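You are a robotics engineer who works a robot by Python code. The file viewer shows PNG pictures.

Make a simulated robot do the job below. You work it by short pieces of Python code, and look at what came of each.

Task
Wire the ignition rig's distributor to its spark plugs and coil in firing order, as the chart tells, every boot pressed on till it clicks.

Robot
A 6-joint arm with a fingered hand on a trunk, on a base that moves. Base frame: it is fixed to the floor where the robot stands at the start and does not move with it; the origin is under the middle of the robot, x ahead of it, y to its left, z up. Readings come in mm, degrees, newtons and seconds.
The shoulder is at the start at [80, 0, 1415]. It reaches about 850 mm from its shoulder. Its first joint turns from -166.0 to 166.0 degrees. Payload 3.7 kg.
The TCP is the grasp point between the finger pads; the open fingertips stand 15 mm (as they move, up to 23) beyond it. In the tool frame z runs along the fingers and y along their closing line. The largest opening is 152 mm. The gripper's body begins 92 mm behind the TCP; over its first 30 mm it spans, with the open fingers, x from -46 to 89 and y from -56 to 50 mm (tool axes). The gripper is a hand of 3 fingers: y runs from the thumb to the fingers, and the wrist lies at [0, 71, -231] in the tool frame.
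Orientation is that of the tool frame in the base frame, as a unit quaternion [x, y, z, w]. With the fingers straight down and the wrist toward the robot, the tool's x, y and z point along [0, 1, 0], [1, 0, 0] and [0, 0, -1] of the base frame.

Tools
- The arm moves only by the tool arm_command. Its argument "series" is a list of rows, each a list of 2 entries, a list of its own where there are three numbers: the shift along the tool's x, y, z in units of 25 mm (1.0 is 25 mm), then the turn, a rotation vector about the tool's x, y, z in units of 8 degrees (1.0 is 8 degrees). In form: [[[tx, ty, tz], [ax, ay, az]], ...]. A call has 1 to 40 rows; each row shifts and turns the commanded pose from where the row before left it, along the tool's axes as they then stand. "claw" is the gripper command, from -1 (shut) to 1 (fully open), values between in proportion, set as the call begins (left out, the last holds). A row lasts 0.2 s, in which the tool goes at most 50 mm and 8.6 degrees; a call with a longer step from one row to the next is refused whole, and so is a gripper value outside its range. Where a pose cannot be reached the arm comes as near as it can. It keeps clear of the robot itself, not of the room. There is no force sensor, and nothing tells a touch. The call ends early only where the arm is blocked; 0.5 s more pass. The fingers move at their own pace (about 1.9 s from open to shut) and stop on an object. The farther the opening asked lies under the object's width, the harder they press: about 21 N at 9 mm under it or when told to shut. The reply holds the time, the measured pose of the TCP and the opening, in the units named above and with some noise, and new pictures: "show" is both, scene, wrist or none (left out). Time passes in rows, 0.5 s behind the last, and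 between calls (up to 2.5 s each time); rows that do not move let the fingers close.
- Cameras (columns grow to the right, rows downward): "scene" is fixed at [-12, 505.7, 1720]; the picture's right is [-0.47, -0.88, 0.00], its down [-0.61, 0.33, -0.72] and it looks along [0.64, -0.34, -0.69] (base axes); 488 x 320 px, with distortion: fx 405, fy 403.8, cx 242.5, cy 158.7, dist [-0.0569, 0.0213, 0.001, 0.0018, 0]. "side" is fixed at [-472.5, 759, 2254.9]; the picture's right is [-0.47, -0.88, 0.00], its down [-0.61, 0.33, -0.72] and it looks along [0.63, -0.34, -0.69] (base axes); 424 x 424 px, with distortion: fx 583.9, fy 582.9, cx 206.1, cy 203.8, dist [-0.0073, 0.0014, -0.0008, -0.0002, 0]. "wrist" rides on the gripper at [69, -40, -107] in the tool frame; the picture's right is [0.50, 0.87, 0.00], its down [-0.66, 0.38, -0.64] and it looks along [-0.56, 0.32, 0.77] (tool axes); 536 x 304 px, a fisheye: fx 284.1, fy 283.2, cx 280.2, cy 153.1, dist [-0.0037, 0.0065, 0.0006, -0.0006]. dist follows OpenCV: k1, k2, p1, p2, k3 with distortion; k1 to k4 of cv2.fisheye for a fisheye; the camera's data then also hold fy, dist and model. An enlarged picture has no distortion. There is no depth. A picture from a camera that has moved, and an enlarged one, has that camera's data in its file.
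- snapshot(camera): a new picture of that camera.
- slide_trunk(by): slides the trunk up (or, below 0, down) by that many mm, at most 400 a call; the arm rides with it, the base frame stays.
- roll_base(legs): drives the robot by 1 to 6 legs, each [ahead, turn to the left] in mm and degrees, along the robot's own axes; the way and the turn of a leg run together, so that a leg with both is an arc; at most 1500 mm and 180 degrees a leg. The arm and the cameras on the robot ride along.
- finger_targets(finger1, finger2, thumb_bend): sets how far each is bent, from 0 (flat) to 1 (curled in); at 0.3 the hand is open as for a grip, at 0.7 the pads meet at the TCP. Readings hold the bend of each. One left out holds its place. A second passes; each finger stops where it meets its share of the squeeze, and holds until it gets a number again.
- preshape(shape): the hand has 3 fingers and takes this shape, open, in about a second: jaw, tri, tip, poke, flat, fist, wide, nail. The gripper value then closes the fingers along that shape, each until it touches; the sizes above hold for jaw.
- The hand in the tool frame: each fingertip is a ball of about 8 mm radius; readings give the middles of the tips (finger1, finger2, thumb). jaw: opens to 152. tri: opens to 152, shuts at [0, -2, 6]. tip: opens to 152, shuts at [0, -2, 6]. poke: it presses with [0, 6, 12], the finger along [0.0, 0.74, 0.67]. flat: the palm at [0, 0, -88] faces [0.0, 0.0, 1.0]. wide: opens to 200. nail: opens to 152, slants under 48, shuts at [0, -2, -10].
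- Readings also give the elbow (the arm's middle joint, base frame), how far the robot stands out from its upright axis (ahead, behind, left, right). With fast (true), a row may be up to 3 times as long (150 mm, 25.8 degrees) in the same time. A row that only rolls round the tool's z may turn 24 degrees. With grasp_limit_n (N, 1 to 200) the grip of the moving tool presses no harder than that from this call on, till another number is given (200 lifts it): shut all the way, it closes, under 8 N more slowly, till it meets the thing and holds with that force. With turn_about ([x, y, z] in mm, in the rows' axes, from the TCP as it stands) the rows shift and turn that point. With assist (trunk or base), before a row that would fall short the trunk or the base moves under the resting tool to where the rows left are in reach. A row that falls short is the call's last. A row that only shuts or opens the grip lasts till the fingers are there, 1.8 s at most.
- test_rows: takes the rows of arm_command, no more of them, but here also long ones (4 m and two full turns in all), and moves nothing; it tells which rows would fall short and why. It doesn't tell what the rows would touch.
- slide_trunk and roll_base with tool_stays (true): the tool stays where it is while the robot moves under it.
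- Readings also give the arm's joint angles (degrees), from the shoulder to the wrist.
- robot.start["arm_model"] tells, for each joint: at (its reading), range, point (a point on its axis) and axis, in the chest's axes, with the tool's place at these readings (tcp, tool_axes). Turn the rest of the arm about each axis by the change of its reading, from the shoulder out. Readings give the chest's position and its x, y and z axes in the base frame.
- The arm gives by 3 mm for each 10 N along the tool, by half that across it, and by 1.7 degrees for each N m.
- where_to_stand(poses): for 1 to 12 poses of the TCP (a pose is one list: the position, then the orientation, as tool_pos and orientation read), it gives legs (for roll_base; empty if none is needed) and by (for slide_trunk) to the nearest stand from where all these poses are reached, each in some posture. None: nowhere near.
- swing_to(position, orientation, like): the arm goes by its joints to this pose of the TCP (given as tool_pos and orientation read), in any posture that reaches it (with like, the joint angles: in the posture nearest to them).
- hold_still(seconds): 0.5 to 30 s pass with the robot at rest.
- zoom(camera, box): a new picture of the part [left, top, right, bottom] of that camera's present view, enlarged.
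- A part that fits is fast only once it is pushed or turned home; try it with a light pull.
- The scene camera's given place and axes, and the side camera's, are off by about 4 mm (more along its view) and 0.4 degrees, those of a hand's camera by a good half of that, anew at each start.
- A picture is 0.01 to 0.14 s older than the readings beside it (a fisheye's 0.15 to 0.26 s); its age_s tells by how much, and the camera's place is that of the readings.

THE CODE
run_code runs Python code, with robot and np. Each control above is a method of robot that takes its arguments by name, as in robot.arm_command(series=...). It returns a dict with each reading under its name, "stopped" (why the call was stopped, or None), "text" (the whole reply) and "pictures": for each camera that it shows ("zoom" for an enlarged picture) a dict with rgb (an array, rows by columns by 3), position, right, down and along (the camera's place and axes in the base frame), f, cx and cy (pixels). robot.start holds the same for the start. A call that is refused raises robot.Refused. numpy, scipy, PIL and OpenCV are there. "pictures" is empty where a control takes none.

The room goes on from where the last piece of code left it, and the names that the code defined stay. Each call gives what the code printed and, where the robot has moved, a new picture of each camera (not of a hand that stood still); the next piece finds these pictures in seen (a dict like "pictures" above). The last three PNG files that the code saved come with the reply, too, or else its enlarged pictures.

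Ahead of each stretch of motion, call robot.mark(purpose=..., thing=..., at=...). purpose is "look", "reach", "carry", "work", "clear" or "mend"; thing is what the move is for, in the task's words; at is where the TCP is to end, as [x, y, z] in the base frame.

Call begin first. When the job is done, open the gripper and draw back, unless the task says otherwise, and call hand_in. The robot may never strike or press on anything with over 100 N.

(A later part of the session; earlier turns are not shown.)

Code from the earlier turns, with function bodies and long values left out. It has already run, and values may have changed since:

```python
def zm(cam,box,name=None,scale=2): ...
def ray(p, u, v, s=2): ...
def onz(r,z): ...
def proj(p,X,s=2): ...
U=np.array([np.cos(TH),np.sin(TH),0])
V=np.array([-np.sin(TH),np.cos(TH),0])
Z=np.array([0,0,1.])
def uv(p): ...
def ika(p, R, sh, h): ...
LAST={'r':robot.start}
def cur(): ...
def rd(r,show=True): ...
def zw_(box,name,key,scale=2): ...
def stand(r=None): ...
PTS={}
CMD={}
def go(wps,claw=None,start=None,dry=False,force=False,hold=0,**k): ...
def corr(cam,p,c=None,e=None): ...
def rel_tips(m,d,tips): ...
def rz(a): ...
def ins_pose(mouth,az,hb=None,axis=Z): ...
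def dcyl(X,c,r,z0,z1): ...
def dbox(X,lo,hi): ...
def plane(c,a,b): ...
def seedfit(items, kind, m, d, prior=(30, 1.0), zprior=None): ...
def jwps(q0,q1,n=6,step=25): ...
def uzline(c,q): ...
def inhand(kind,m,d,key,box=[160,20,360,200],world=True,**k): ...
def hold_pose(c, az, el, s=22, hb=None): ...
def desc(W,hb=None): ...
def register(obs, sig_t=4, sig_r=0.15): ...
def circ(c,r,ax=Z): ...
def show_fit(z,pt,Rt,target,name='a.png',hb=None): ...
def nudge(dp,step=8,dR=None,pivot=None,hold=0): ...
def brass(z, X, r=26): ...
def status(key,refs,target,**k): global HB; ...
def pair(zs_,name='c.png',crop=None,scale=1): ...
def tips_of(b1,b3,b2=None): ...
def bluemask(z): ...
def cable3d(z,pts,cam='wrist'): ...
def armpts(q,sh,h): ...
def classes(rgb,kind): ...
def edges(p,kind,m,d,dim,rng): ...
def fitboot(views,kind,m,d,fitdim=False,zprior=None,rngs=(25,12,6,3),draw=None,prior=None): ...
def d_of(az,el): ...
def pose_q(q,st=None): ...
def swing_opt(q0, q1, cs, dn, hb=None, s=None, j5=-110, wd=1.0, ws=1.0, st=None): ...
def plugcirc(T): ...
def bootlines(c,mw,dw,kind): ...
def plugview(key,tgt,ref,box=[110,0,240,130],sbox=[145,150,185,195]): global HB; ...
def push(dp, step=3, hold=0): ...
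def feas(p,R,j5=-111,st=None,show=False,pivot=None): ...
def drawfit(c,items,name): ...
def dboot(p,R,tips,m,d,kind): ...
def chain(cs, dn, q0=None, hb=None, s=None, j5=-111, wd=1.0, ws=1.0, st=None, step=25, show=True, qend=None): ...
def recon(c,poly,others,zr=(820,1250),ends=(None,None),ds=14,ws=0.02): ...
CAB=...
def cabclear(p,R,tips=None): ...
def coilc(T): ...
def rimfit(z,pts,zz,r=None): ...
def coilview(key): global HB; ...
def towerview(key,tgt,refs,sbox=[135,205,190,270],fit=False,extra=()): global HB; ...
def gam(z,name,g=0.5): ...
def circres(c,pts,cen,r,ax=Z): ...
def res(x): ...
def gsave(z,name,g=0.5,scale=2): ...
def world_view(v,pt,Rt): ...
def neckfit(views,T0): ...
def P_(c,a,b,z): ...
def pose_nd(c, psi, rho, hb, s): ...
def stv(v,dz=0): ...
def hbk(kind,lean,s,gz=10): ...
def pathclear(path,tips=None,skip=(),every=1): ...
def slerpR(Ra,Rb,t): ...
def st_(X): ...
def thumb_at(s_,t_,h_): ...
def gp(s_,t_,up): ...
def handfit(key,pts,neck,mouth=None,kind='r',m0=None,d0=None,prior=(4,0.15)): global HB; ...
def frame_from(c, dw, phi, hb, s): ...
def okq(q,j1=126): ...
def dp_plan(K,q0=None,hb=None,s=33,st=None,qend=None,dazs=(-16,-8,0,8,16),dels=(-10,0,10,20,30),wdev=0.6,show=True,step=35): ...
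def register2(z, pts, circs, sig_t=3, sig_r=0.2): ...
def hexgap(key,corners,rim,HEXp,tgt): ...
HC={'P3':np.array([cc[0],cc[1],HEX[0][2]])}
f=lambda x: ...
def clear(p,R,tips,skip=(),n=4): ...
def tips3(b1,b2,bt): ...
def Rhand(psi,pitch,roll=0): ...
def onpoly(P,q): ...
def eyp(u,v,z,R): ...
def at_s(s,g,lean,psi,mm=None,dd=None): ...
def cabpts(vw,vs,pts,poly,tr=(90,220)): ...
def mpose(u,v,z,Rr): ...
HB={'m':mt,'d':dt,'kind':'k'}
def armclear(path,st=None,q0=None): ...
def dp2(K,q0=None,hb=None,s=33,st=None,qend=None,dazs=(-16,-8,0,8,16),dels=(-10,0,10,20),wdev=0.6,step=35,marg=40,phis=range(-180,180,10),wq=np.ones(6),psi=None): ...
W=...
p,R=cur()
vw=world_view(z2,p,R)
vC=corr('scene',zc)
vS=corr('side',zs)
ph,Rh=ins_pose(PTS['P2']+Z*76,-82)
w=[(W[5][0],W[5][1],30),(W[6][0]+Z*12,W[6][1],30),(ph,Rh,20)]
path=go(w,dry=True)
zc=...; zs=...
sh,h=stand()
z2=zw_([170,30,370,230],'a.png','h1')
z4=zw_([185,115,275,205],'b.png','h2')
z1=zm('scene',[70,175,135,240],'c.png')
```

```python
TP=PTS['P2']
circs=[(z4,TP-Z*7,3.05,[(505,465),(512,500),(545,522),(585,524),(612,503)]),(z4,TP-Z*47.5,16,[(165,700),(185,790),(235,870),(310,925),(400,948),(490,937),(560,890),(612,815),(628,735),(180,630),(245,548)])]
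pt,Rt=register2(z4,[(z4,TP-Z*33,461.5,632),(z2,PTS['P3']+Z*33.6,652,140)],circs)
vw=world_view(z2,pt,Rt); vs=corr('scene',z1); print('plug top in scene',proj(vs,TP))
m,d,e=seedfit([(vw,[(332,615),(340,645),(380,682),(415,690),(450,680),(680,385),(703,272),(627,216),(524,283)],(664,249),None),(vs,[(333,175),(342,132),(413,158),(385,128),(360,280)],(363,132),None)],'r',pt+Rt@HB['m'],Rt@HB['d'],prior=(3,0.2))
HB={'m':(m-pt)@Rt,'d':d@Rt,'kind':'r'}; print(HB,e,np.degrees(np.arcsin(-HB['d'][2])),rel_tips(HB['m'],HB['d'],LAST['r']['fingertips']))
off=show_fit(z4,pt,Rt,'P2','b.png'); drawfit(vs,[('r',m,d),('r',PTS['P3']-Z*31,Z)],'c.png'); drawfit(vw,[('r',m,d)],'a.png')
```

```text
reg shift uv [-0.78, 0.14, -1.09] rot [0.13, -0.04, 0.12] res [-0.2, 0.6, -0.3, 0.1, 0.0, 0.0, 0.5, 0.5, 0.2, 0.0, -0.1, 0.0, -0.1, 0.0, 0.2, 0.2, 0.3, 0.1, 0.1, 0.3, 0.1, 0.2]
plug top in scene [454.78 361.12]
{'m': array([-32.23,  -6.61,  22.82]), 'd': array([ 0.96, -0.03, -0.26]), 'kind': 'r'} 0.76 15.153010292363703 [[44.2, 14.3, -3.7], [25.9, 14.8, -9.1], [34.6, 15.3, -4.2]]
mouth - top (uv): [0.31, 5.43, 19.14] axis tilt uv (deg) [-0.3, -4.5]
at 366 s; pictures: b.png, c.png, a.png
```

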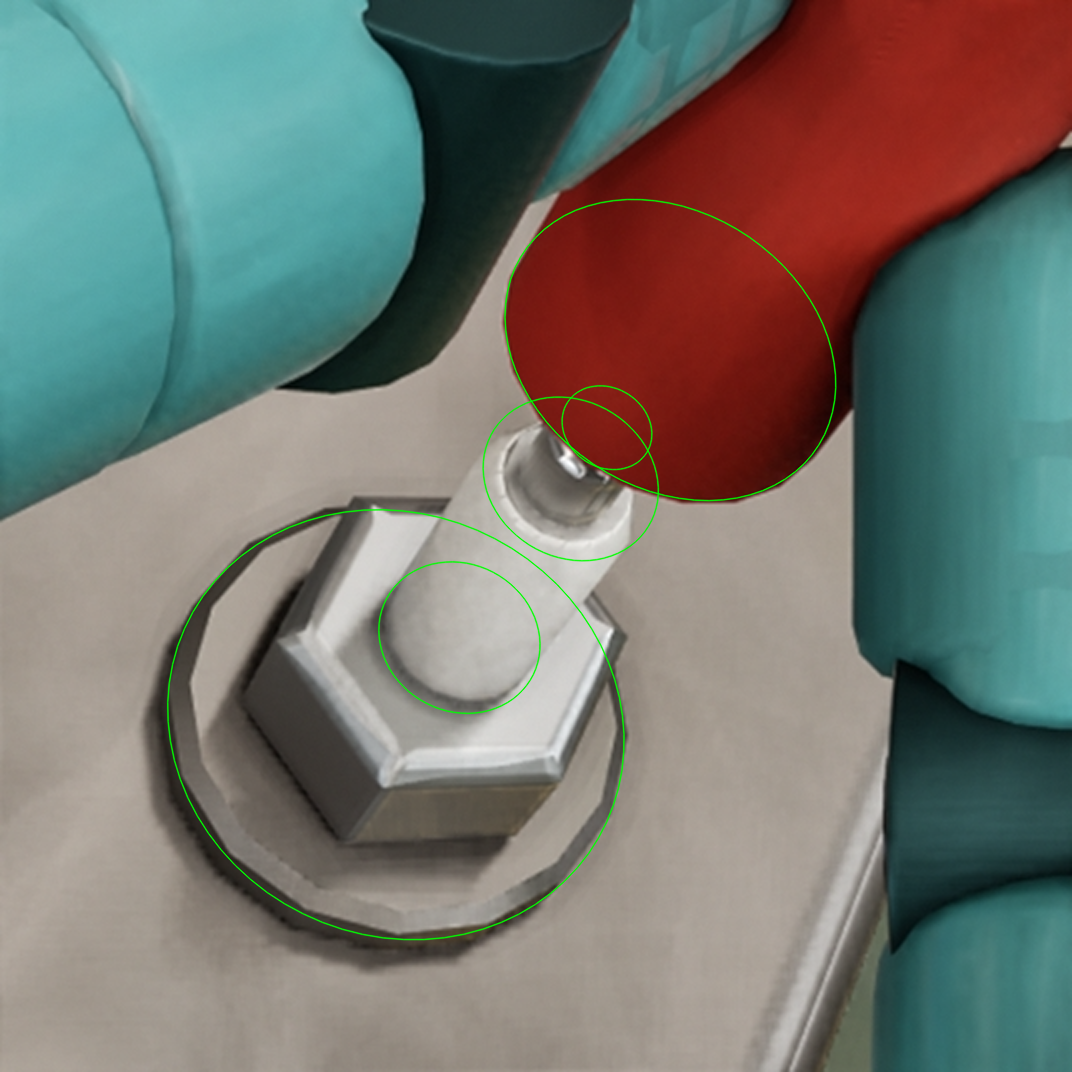

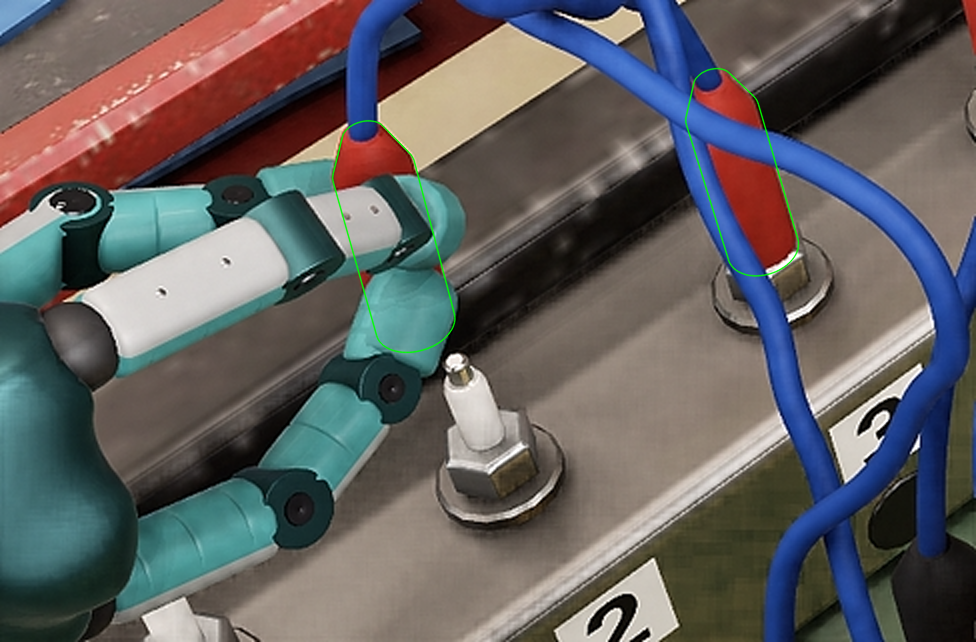

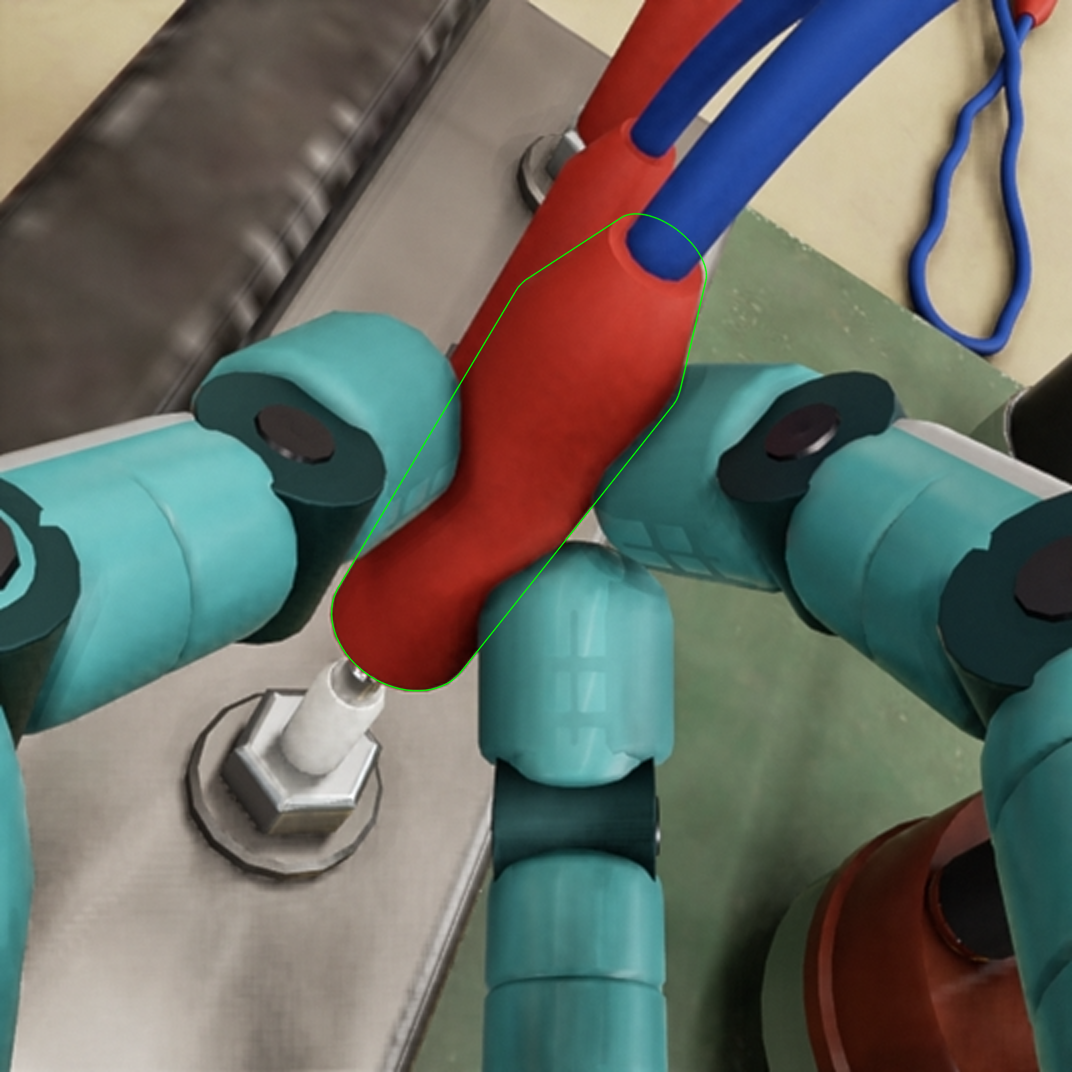

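```python
p,R=cur(); offs=pt-p; tp=LAST['r']['fingertips']
ax=Z-V*0.017; ax/=np.linalg.norm(ax)
for psi in (-82,-78,-74):
    pi,Ri=ins_pose(TP-Z*34,psi,axis=ax); print(psi,clear(pi,Ri,tp,skip=('P2',)),[np.round(q) for q in ika(pi-Z*9,Ri,sh,h) if q[4]<0])
p1,R1=ins_pose(TP+Z*2.5,-78,axis=ax); p1=p1-offs*np.array([1,1,0.5])
robot.mark(purpose='work',thing="press lead 2's red boot onto plug 2",at=(p1-Z*34).round().tolist())
if go([(p1+Z*6,R1,7),(p1,R1,6)]):
    z2=zw_([170,30,370,230],'a.png','h1'); z4=zw_([185,115,275,205],'b.png','h2'); z1=zm('scene',[70,175,135,240],'c.png')
```

```text
-82 {'P1': 11.0, 'P2hex': 11.5, 'block': 14.5, 'P1hex': 16.5} [array([  60.,   42.,   18.,  -89.,  -70., -139.])]
-78 {'P2hex': 11.5, 'P1': 13.7, 'block': 14.5, 'P1hex': 21.5} [array([  60.,   32.,   38.,  -86.,  -67., -151.])]
-74 {'P2hex': 11.5, 'P1': 13.6, 'block': 14.5, 'P1hex': 26.5} [array([  60.,   27.,   48.,  -86.,  -63., -156.])]
rows 3 nan 0 min [  60.   27.   57.  -80.  -72. -169.] max [  60.   30.   59.  -76.  -68. -166.] end [  60.   27.   57.  -80.  -68. -166.] maxstep 2.0
t 367.2 stop None pos [683.1, 533.3, 995.8] uv [822.42 273.25 995.8 ] q [59.6, 27.1, 0.0, 56.8, -80.4, -68.3, -166.3] bend [0.68, 0.69, 0.66] tips [[9.8, 6.0, 7.6], [-9.3, 4.4, 7.2], [-0.4, -22.3, 9.8]] w 14.2 chest [259.6, 263.7, 1407.9] base [262.2, 261.8, 111.2]
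   err uv [-1.14, 0.67, -1.69] rot(tool) [0.01, 0.21, -0.38]
at 367 s; pictures: scene, wrist, side, a.png, b.png, c.png
```

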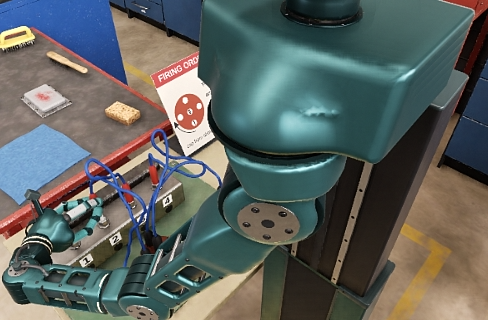

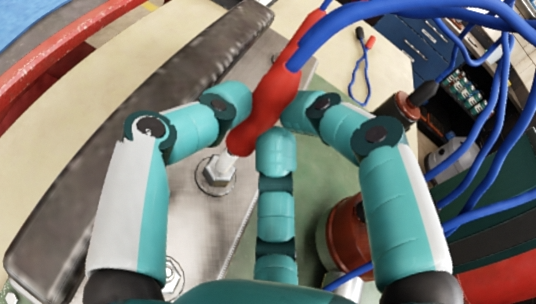

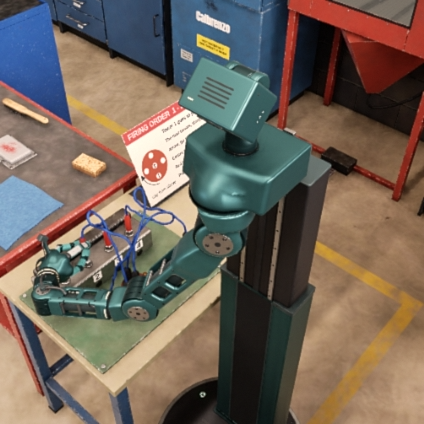

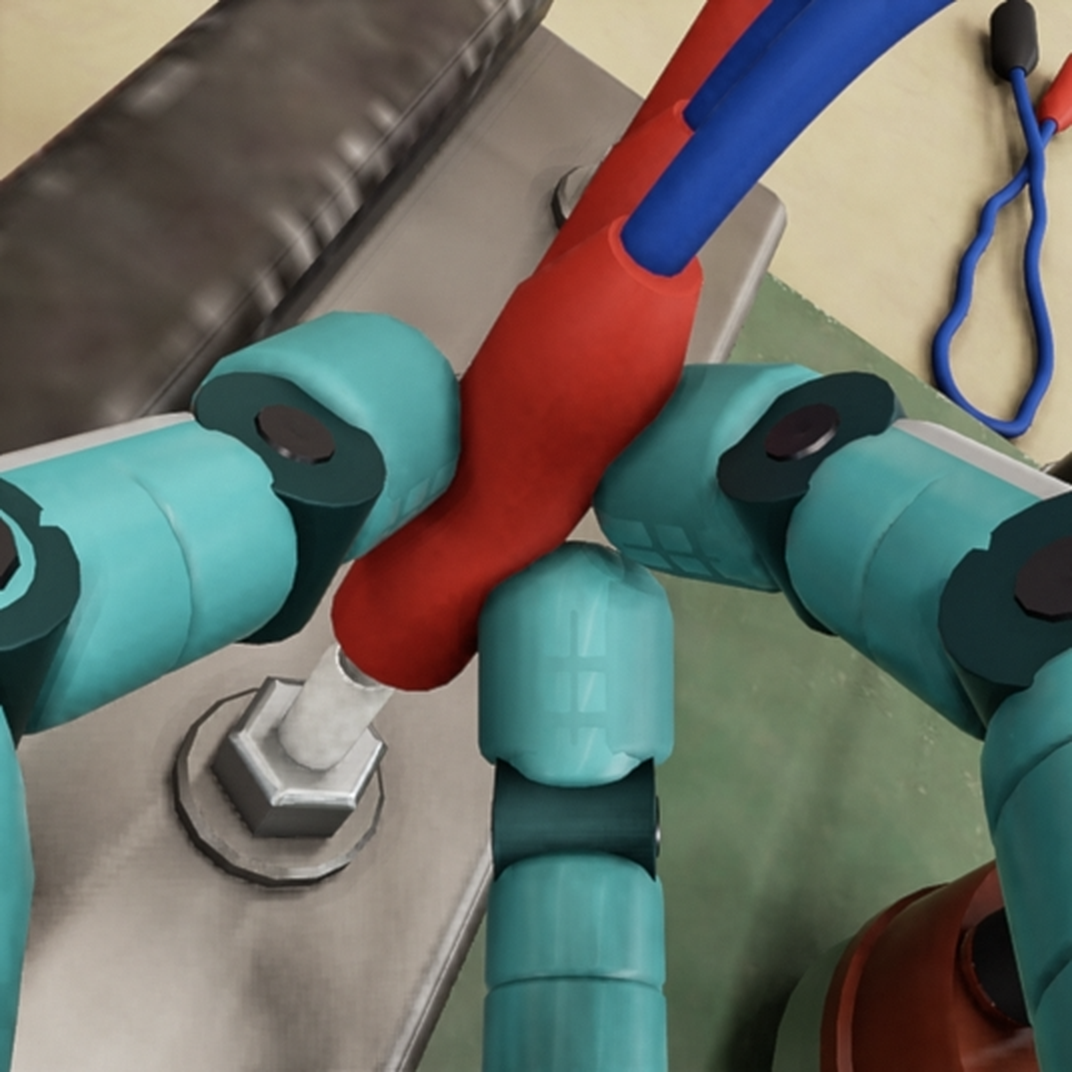

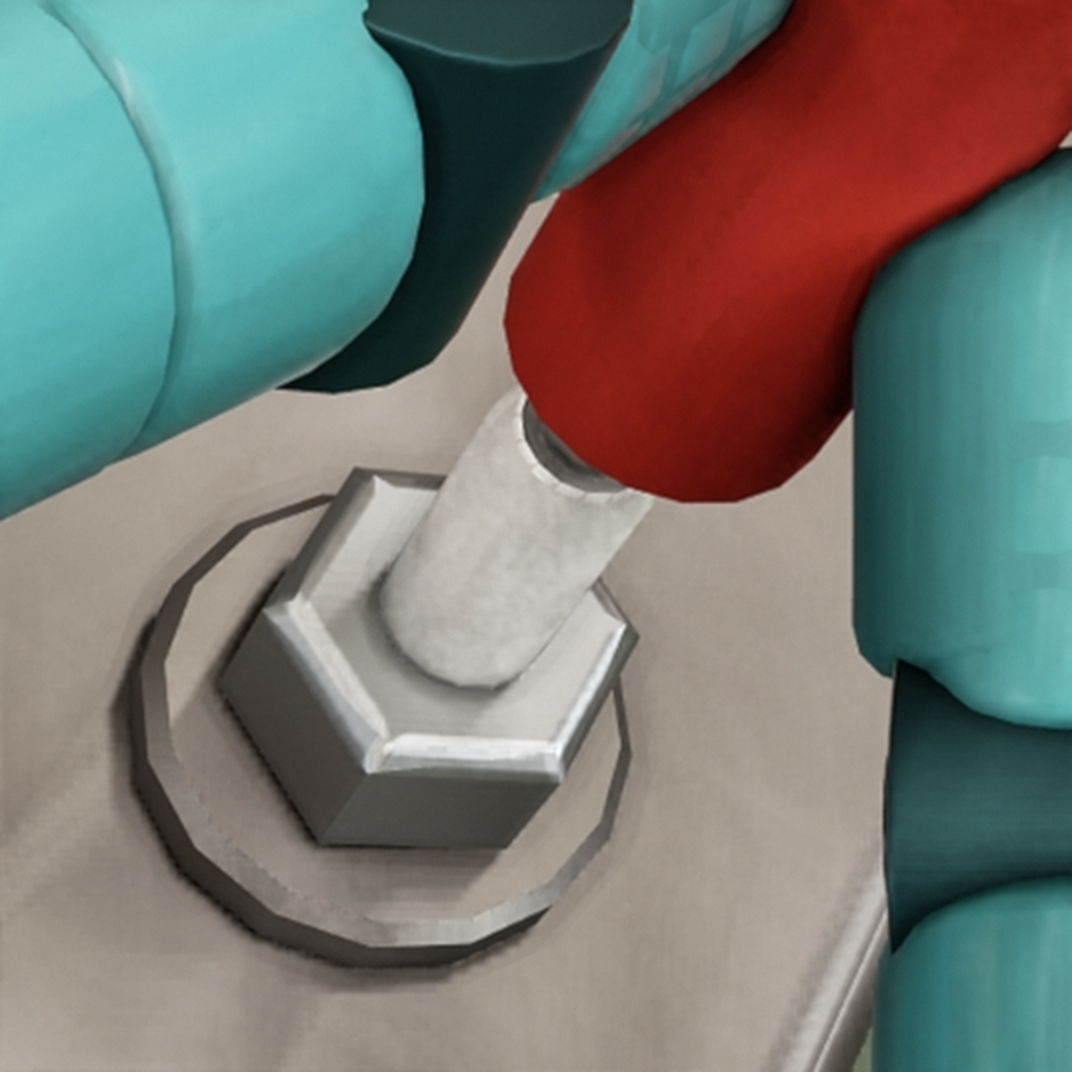

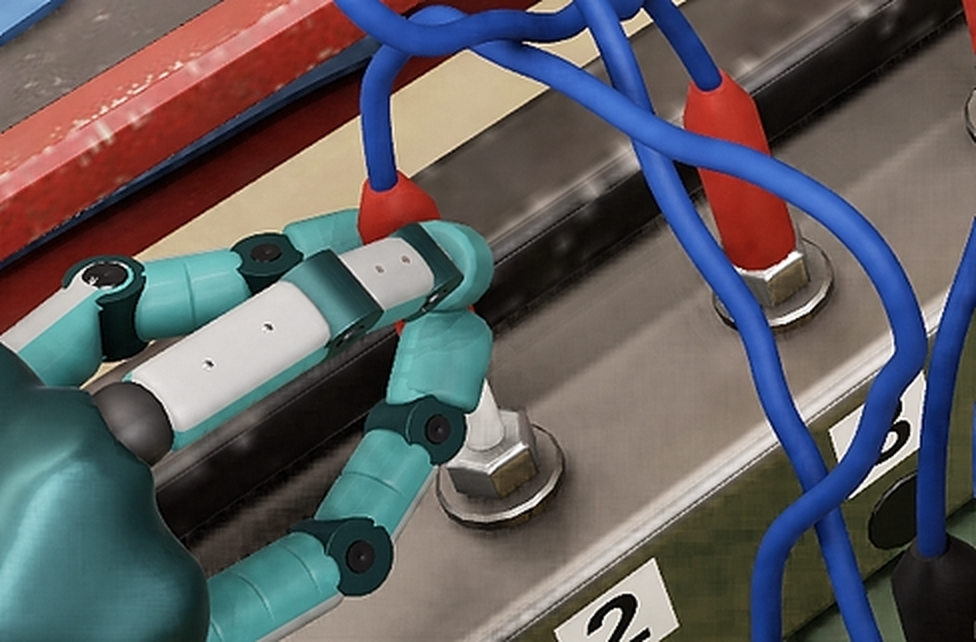

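```python
hexpx=[(376,478),(300,600),(388,735),(555,742),(622,620)]
circs=[(z4,TP-Z*7,3.05,[(524,420),(535,460),(570,486),(610,492)]),(z4,TP-Z*47.5,16,[(130,720),(152,815),(205,895),(275,948),(365,968),(470,960),(550,910),(610,835),(633,750),(150,630),(238,526)])]
pt,Rt=register2(z4,[(z4,TP-Z*33,463.5,610)],circs)
vw=world_view(z2,pt,Rt); vs=corr('scene',z1); v4=world_view(z4,pt,Rt)
HEX2=[onz(ray(v4,*a),TP[2]-33) for a in hexpx]; print([uv(x-TP).round(1).tolist() for x in HEX2]); HC['P2']=(HEX2[0]+HEX2[3]+HEX2[1]+HEX2[4])/4
m,d,e=seedfit([(vw,[(332,615),(340,645),(380,682),(415,690),(450,680),(680,385),(703,270),(625,216),(524,283)],(662,246),None),(vs,[(359,225),(366,182),(438,208),(405,178),(398,328)],(384,181),None)],'r',pt+Rt@HB['m'],Rt@HB['d'],prior=(3,0.2))
HB={'m':(m-pt)@Rt,'d':d@Rt,'kind':'r'}; print(HB,e)
off=show_fit(z4,pt,Rt,'P2','b.png')
```

```text
reg shift uv [-0.58, -1.47, 0.3] rot [0.28, 0.02, -0.0] res [-0.4, 1.1, -0.7, 0.5, 0.6, 0.6, 0.5, -0.1, 0.0, 0.2, 0.4, 0.2, 0.1, -0.1, 0.0, 0.3, -0.2, 0.1]
[[8.6, -6.5, -33.0], [8.6, 3.5, -33.0], [0.1, 8.3, -33.0], [-8.7, 3.1, -33.0], [-8.7, -6.8, -33.0]]
{'m': array([-31.25,  -6.85,  21.75]), 'd': array([ 0.96, -0.03, -0.28]), 'kind': 'r'} 1.14
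mouth - top (uv): [-1.04, -0.12, 2.85] axis tilt uv (deg) [0.4, 0.2]
at 367 s; pictures: b.png
```

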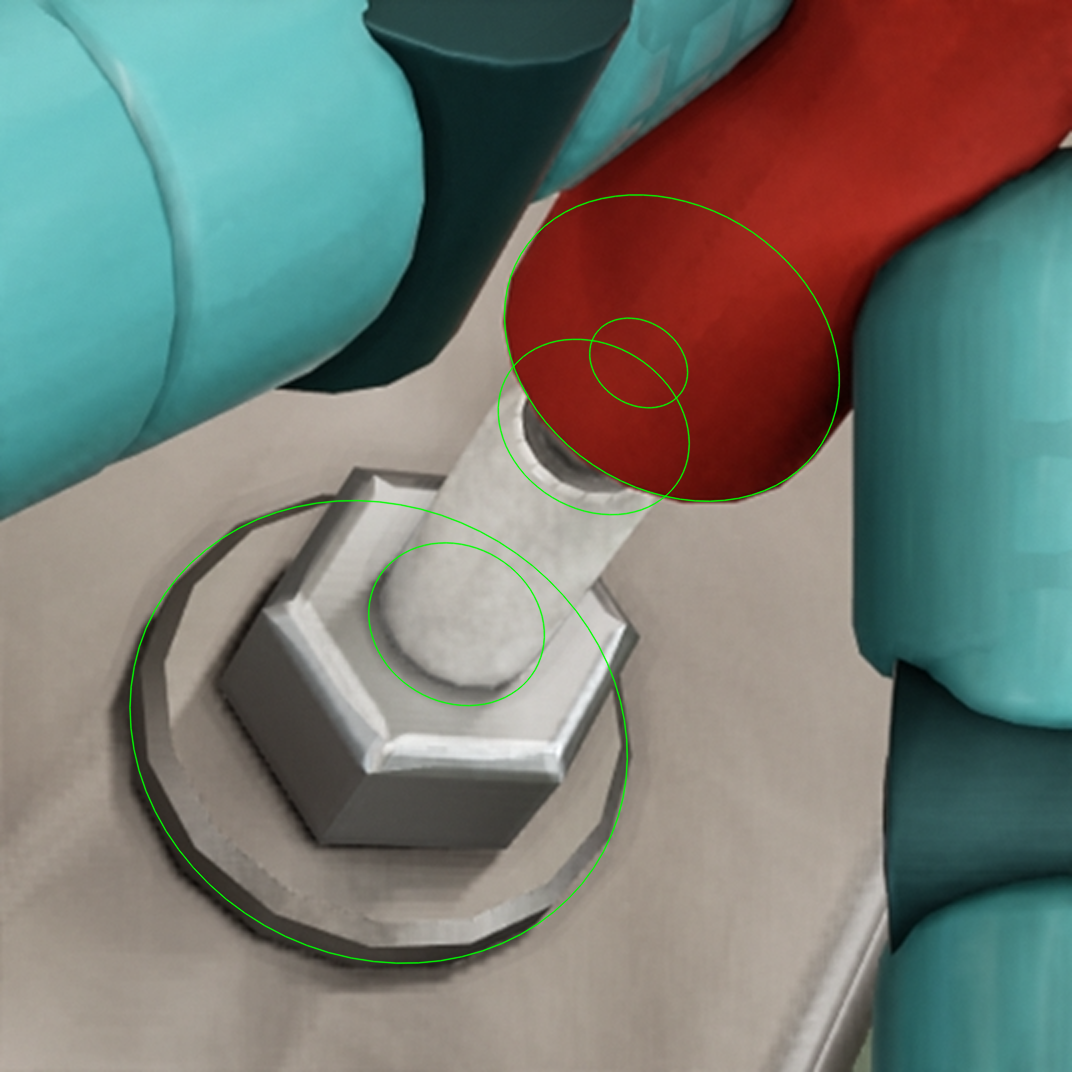

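```python
HEX2=[onz(ray(v4,*a),TP[2]-31.3) for a in hexpx]; HC['P2']=(HEX2[0]+HEX2[3]+HEX2[1]+HEX2[4])/4; print(uv(HC['P2']-TP))
st=(CMD['p'],CMD['R'])
if go([(CMD['p']+U*1.1-Z*4,CMD['R'],4),(CMD['p']+U*1.1-Z*22,CMD['R'],5)],start=st):
    z2=zw_([170,30,370,230],'a.png','h1'); z4=zw_([185,105,275,195],'b.png','h2')
```

```text
[  0.03  -0.64 -31.3 ]
rows 5 nan 0 min [  60.   27.   49.  -83.  -68. -166.] max [  60.   29.   57.  -80.  -67. -159.] end [  60.   29.   49.  -83.  -67. -159.] maxstep 2.0
t 368.6 stop None pos [684.1, 532.7, 976.2] uv [823.16 272.35 976.2 ] q [59.8, 28.9, 0.0, 48.8, -83.1, -67.4, -159.7] bend [0.67, 0.69, 0.66] tips [[9.9, 6.4, 7.4], [-9.3, 4.4, 7.2], [-0.4, -22.3, 9.8]] w 15.1 chest [259.2, 262.1, 1408.5] base [262.2, 261.8, 111.2]
   err uv [-1.5, -0.23, 0.71] rot(tool) [-0.07, 0.38, -0.18]
at 369 s; pictures: scene, wrist, side, a.png, b.png
```

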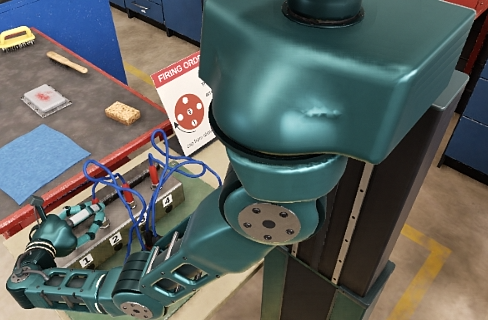

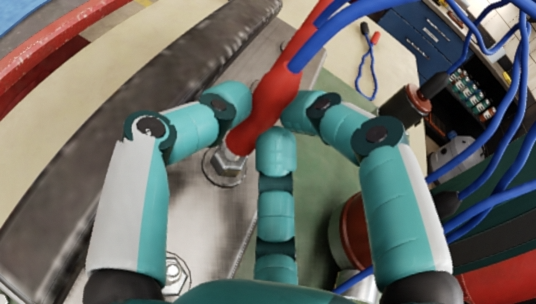

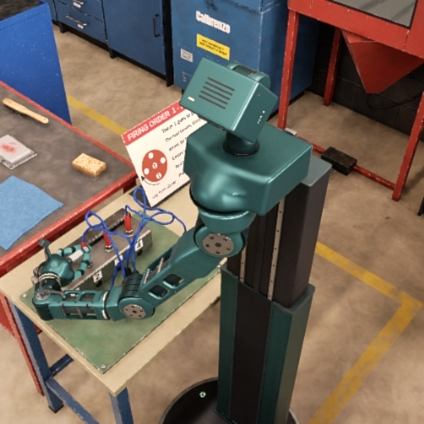

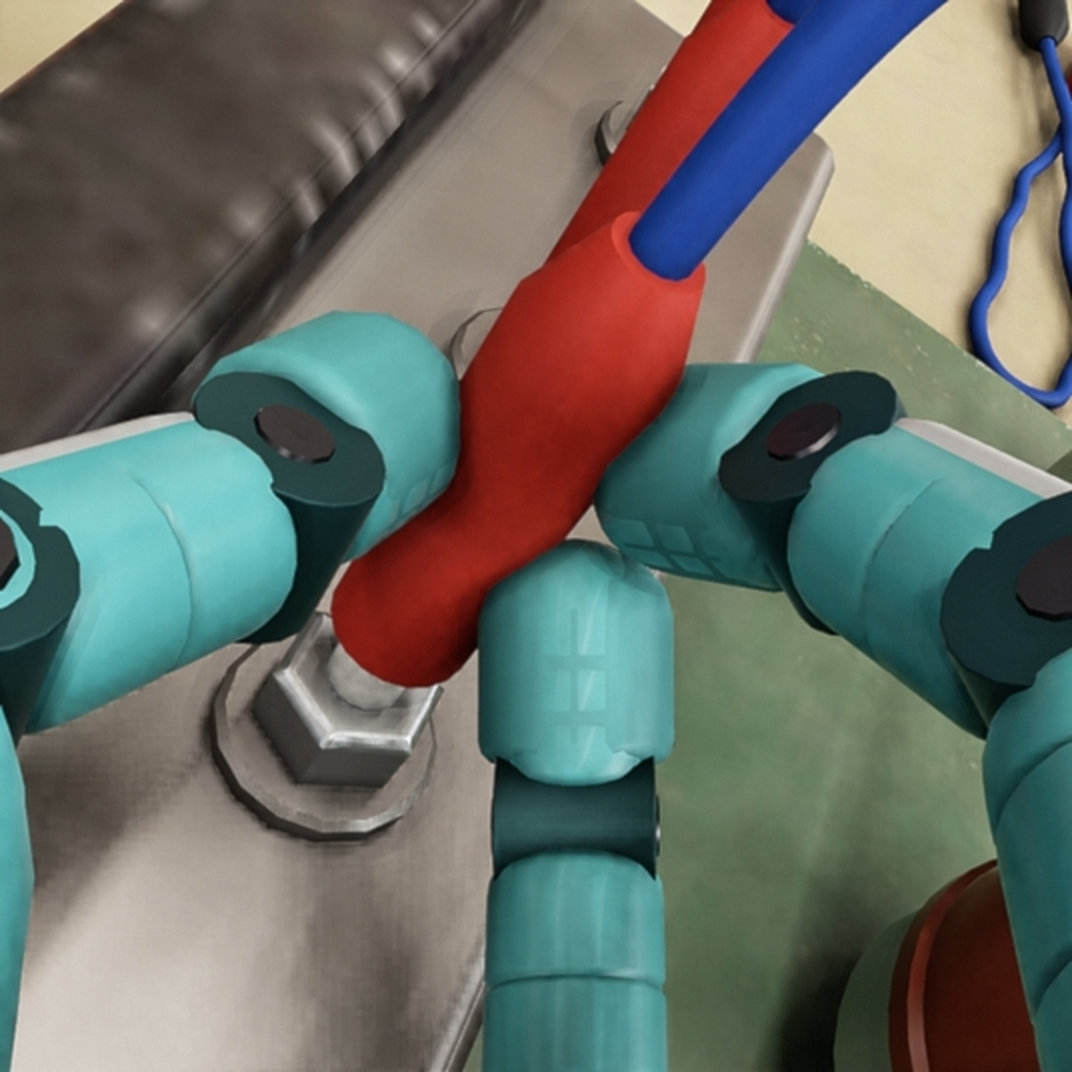

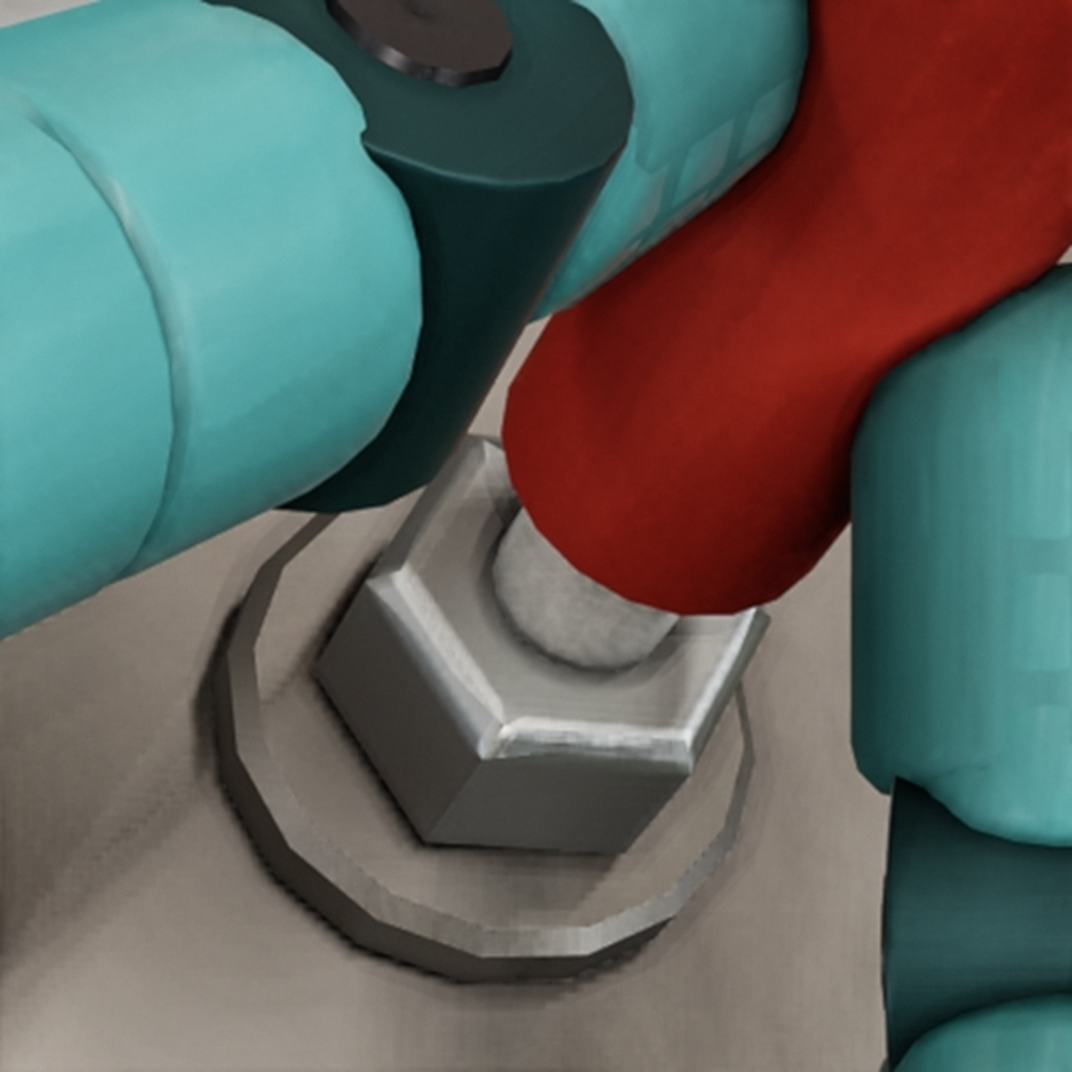

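```python
if push(-Z*22-V*0.5,step=3.5):
    z2=zw_([170,30,370,230],'a.png','h1'); z4=zw_([185,105,275,195],'b.png','h2'); z1=zm('scene',[80,190,125,235],'c.png')
```

```text
rows 7 nan 0 min [  60.   30.   37.  -87.  -67. -159.] max [  60.   33.   48.  -83.  -66. -150.] end [  60.   33.   37.  -87.  -66. -150.] maxstep 2.0
t 370.6 stop None pos [684.0, 532.4, 960.7] uv [822.96 272.1  960.7 ] q [59.7, 32.2, 0.0, 37.8, -87.0, -67.1, -151.6] bend [0.68, 0.7, 0.66] tips [[8.2, 5.2, 7.1], [-7.6, 3.9, 6.7], [-0.4, -22.3, 9.8]] w 14.0 chest [256.3, 260.3, 1408.4] base [262.2, 261.8, 111.2]
   err uv [-1.69, 0.02, 7.21] rot(tool) [-0.06, 1.28, 0.04]
at 371 s; pictures: scene, wrist, side, a.png, b.png, c.png
```

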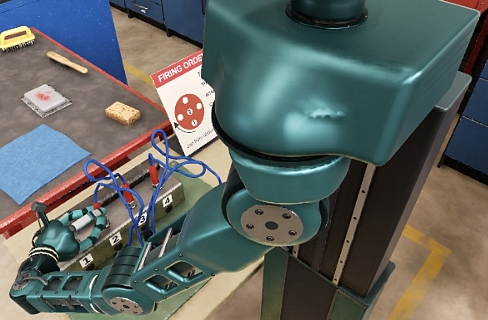

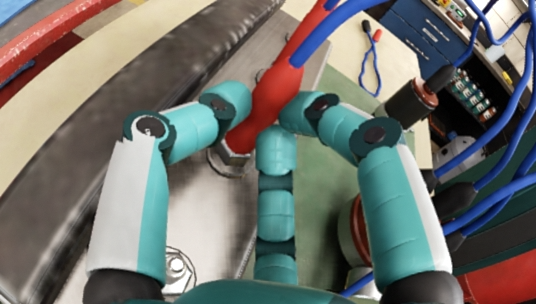

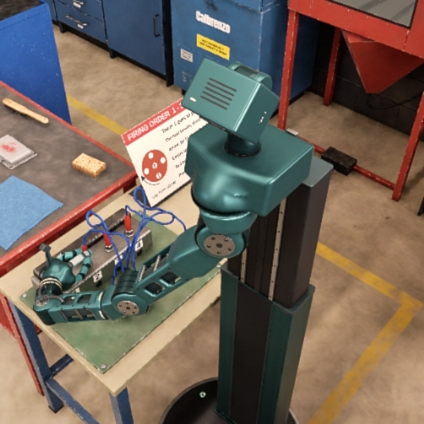

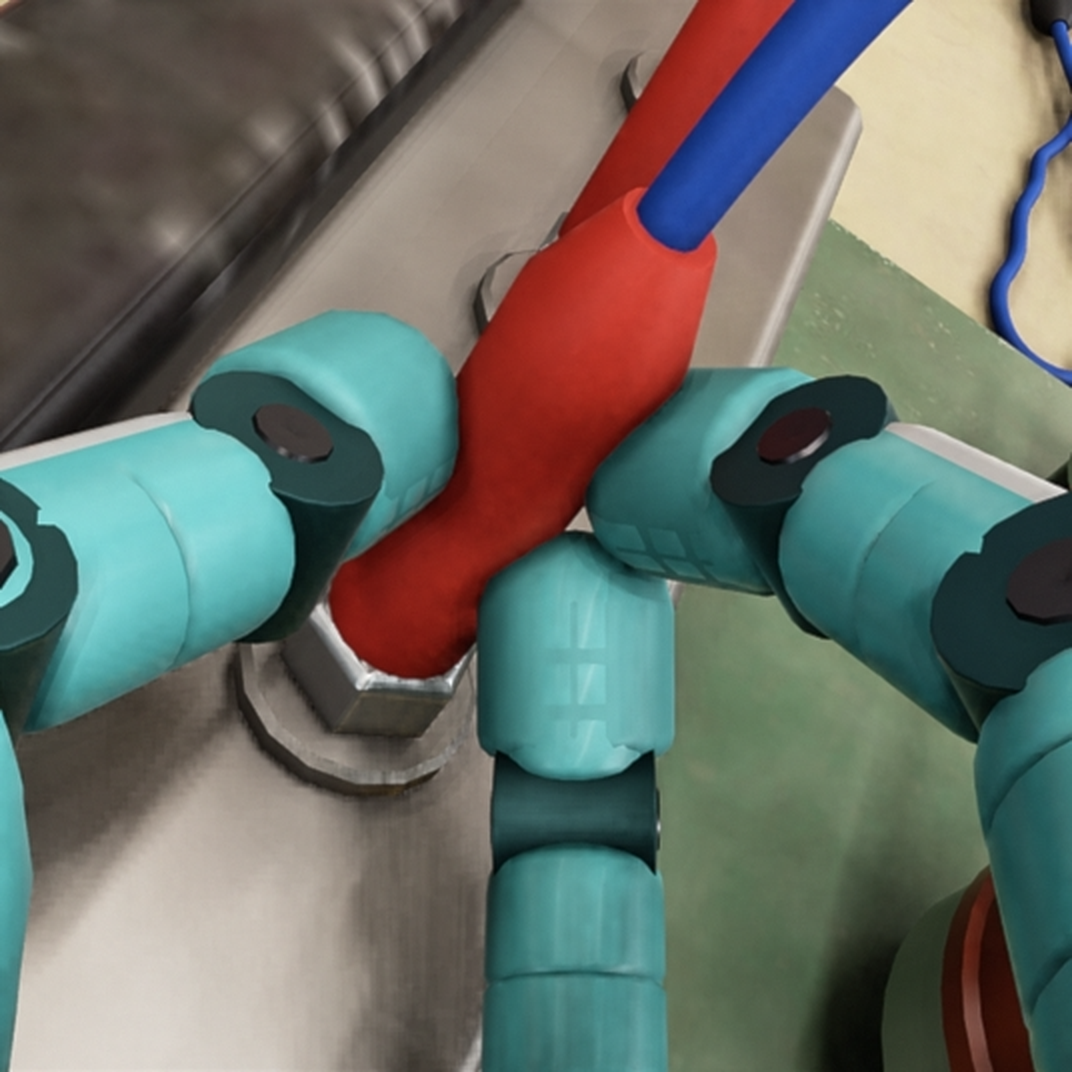

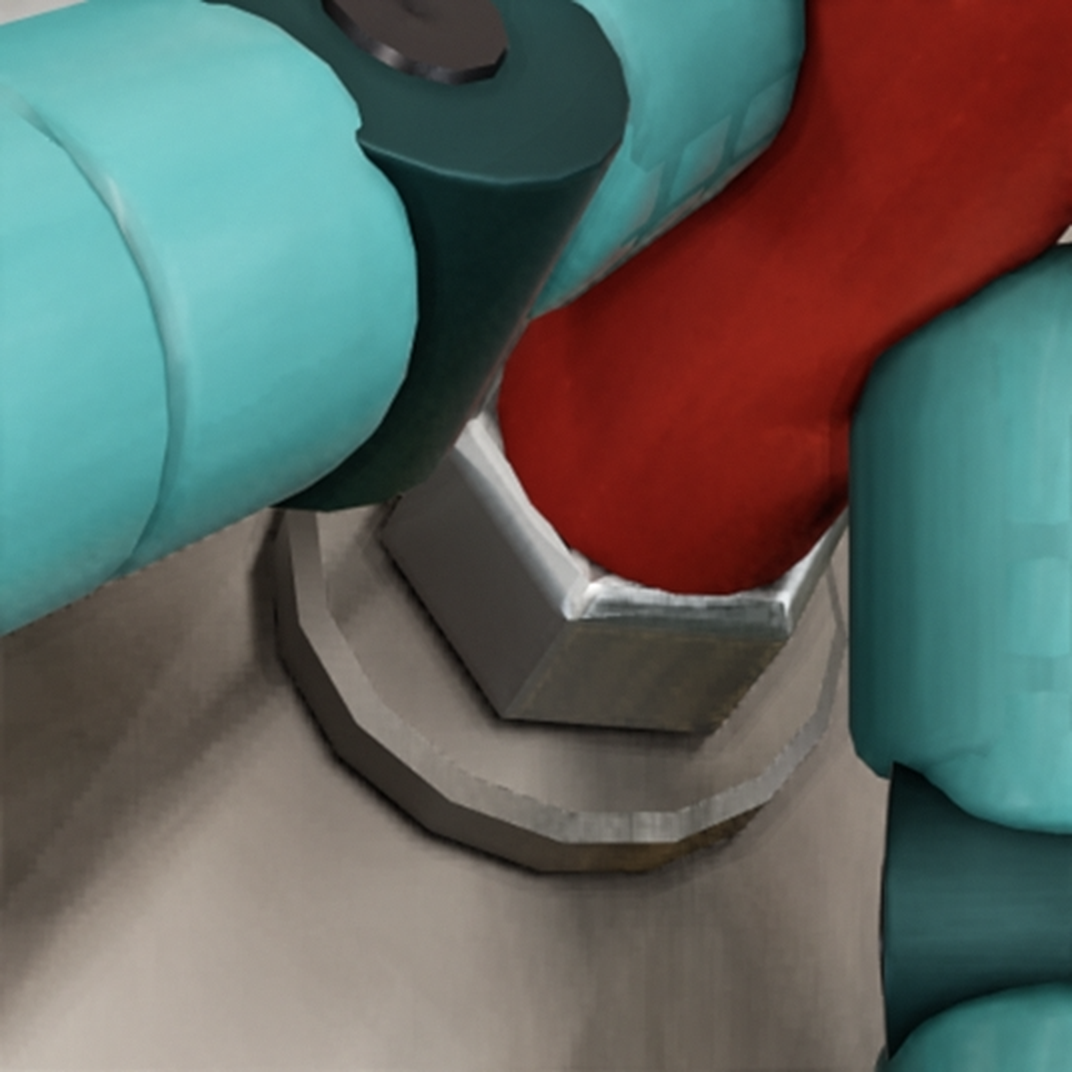

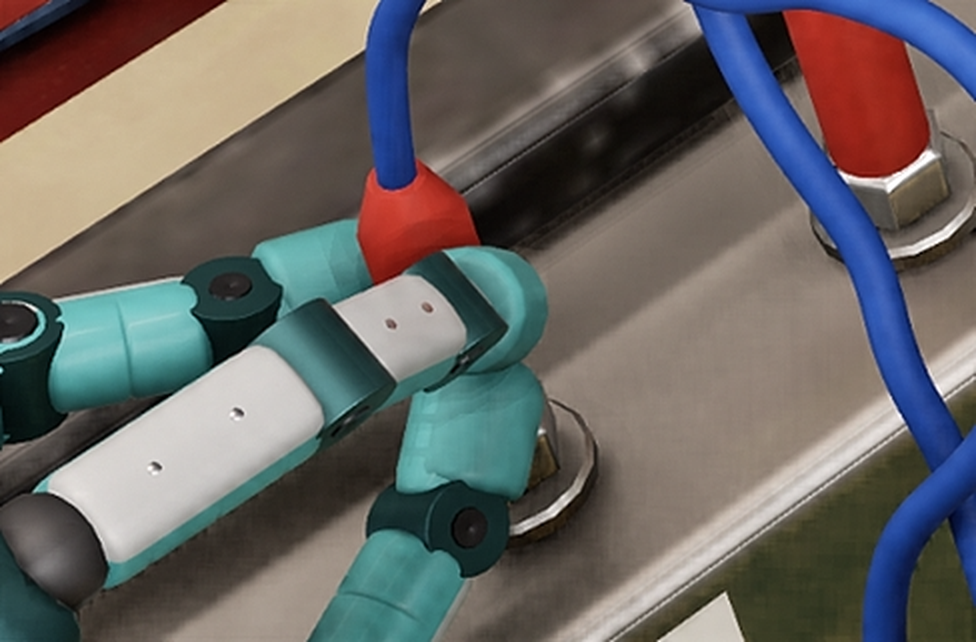

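```python
hexgap('h2',[(483,418),(592,578),(783,598)],[(498,405),(510,465),(550,530),(610,577),(680,595),(745,592),(790,570)],HEX2[1:4],'P2')
robot.mark(purpose='work',thing="light pull on lead 2's red boot",at=(CMD['p']+Z*12).round().tolist())
if push(Z*12,step=4):
    z4=zw_([185,105,275,195],'b.png','h2'); zs=zm('side',[30,190,200,380],'a.png'); zc=zm('scene',[20,140,220,320],'c.png')
```

```text
reg shift uv [-1.13, -1.07, -1.9] rot [-0.01, 0.02, 0.02] res [-0.2, 0.1, -0.1, 0.0, 0.0, 0.0, 0.2, -0.1, 0.1]
gap above hex plane [0.03] [ 0.  -0.   0.1  0.2 -0.1 -0.2 -0.2]
rows 3 nan 0 min [  60.   32.   35.  -87.  -67. -154.] max [  60.   34.   42.  -85.  -66. -149.] end [  60.   32.   42.  -85.  -67. -154.] maxstep 3.0
t 371.7 stop None pos [685.3, 531.6, 963.5] uv [823.92 270.91 963.5 ] q [59.8, 29.9, 0.0, 44.4, -84.1, -66.8, -156.1] bend [0.69, 0.69, 0.66] tips [[10.5, 5.8, 4.9], [-9.4, 4.7, 6.8], [-0.4, -22.3, 9.8]] w 14.2 chest [260.2, 264.0, 1408.4] base [262.2, 261.8, 111.2]
   err uv [-0.73, -1.17, -1.99] rot(tool) [-0.04, 0.13, -0.42]
at 372 s; pictures: scene, wrist, side, b.png, a.png, c.png
```

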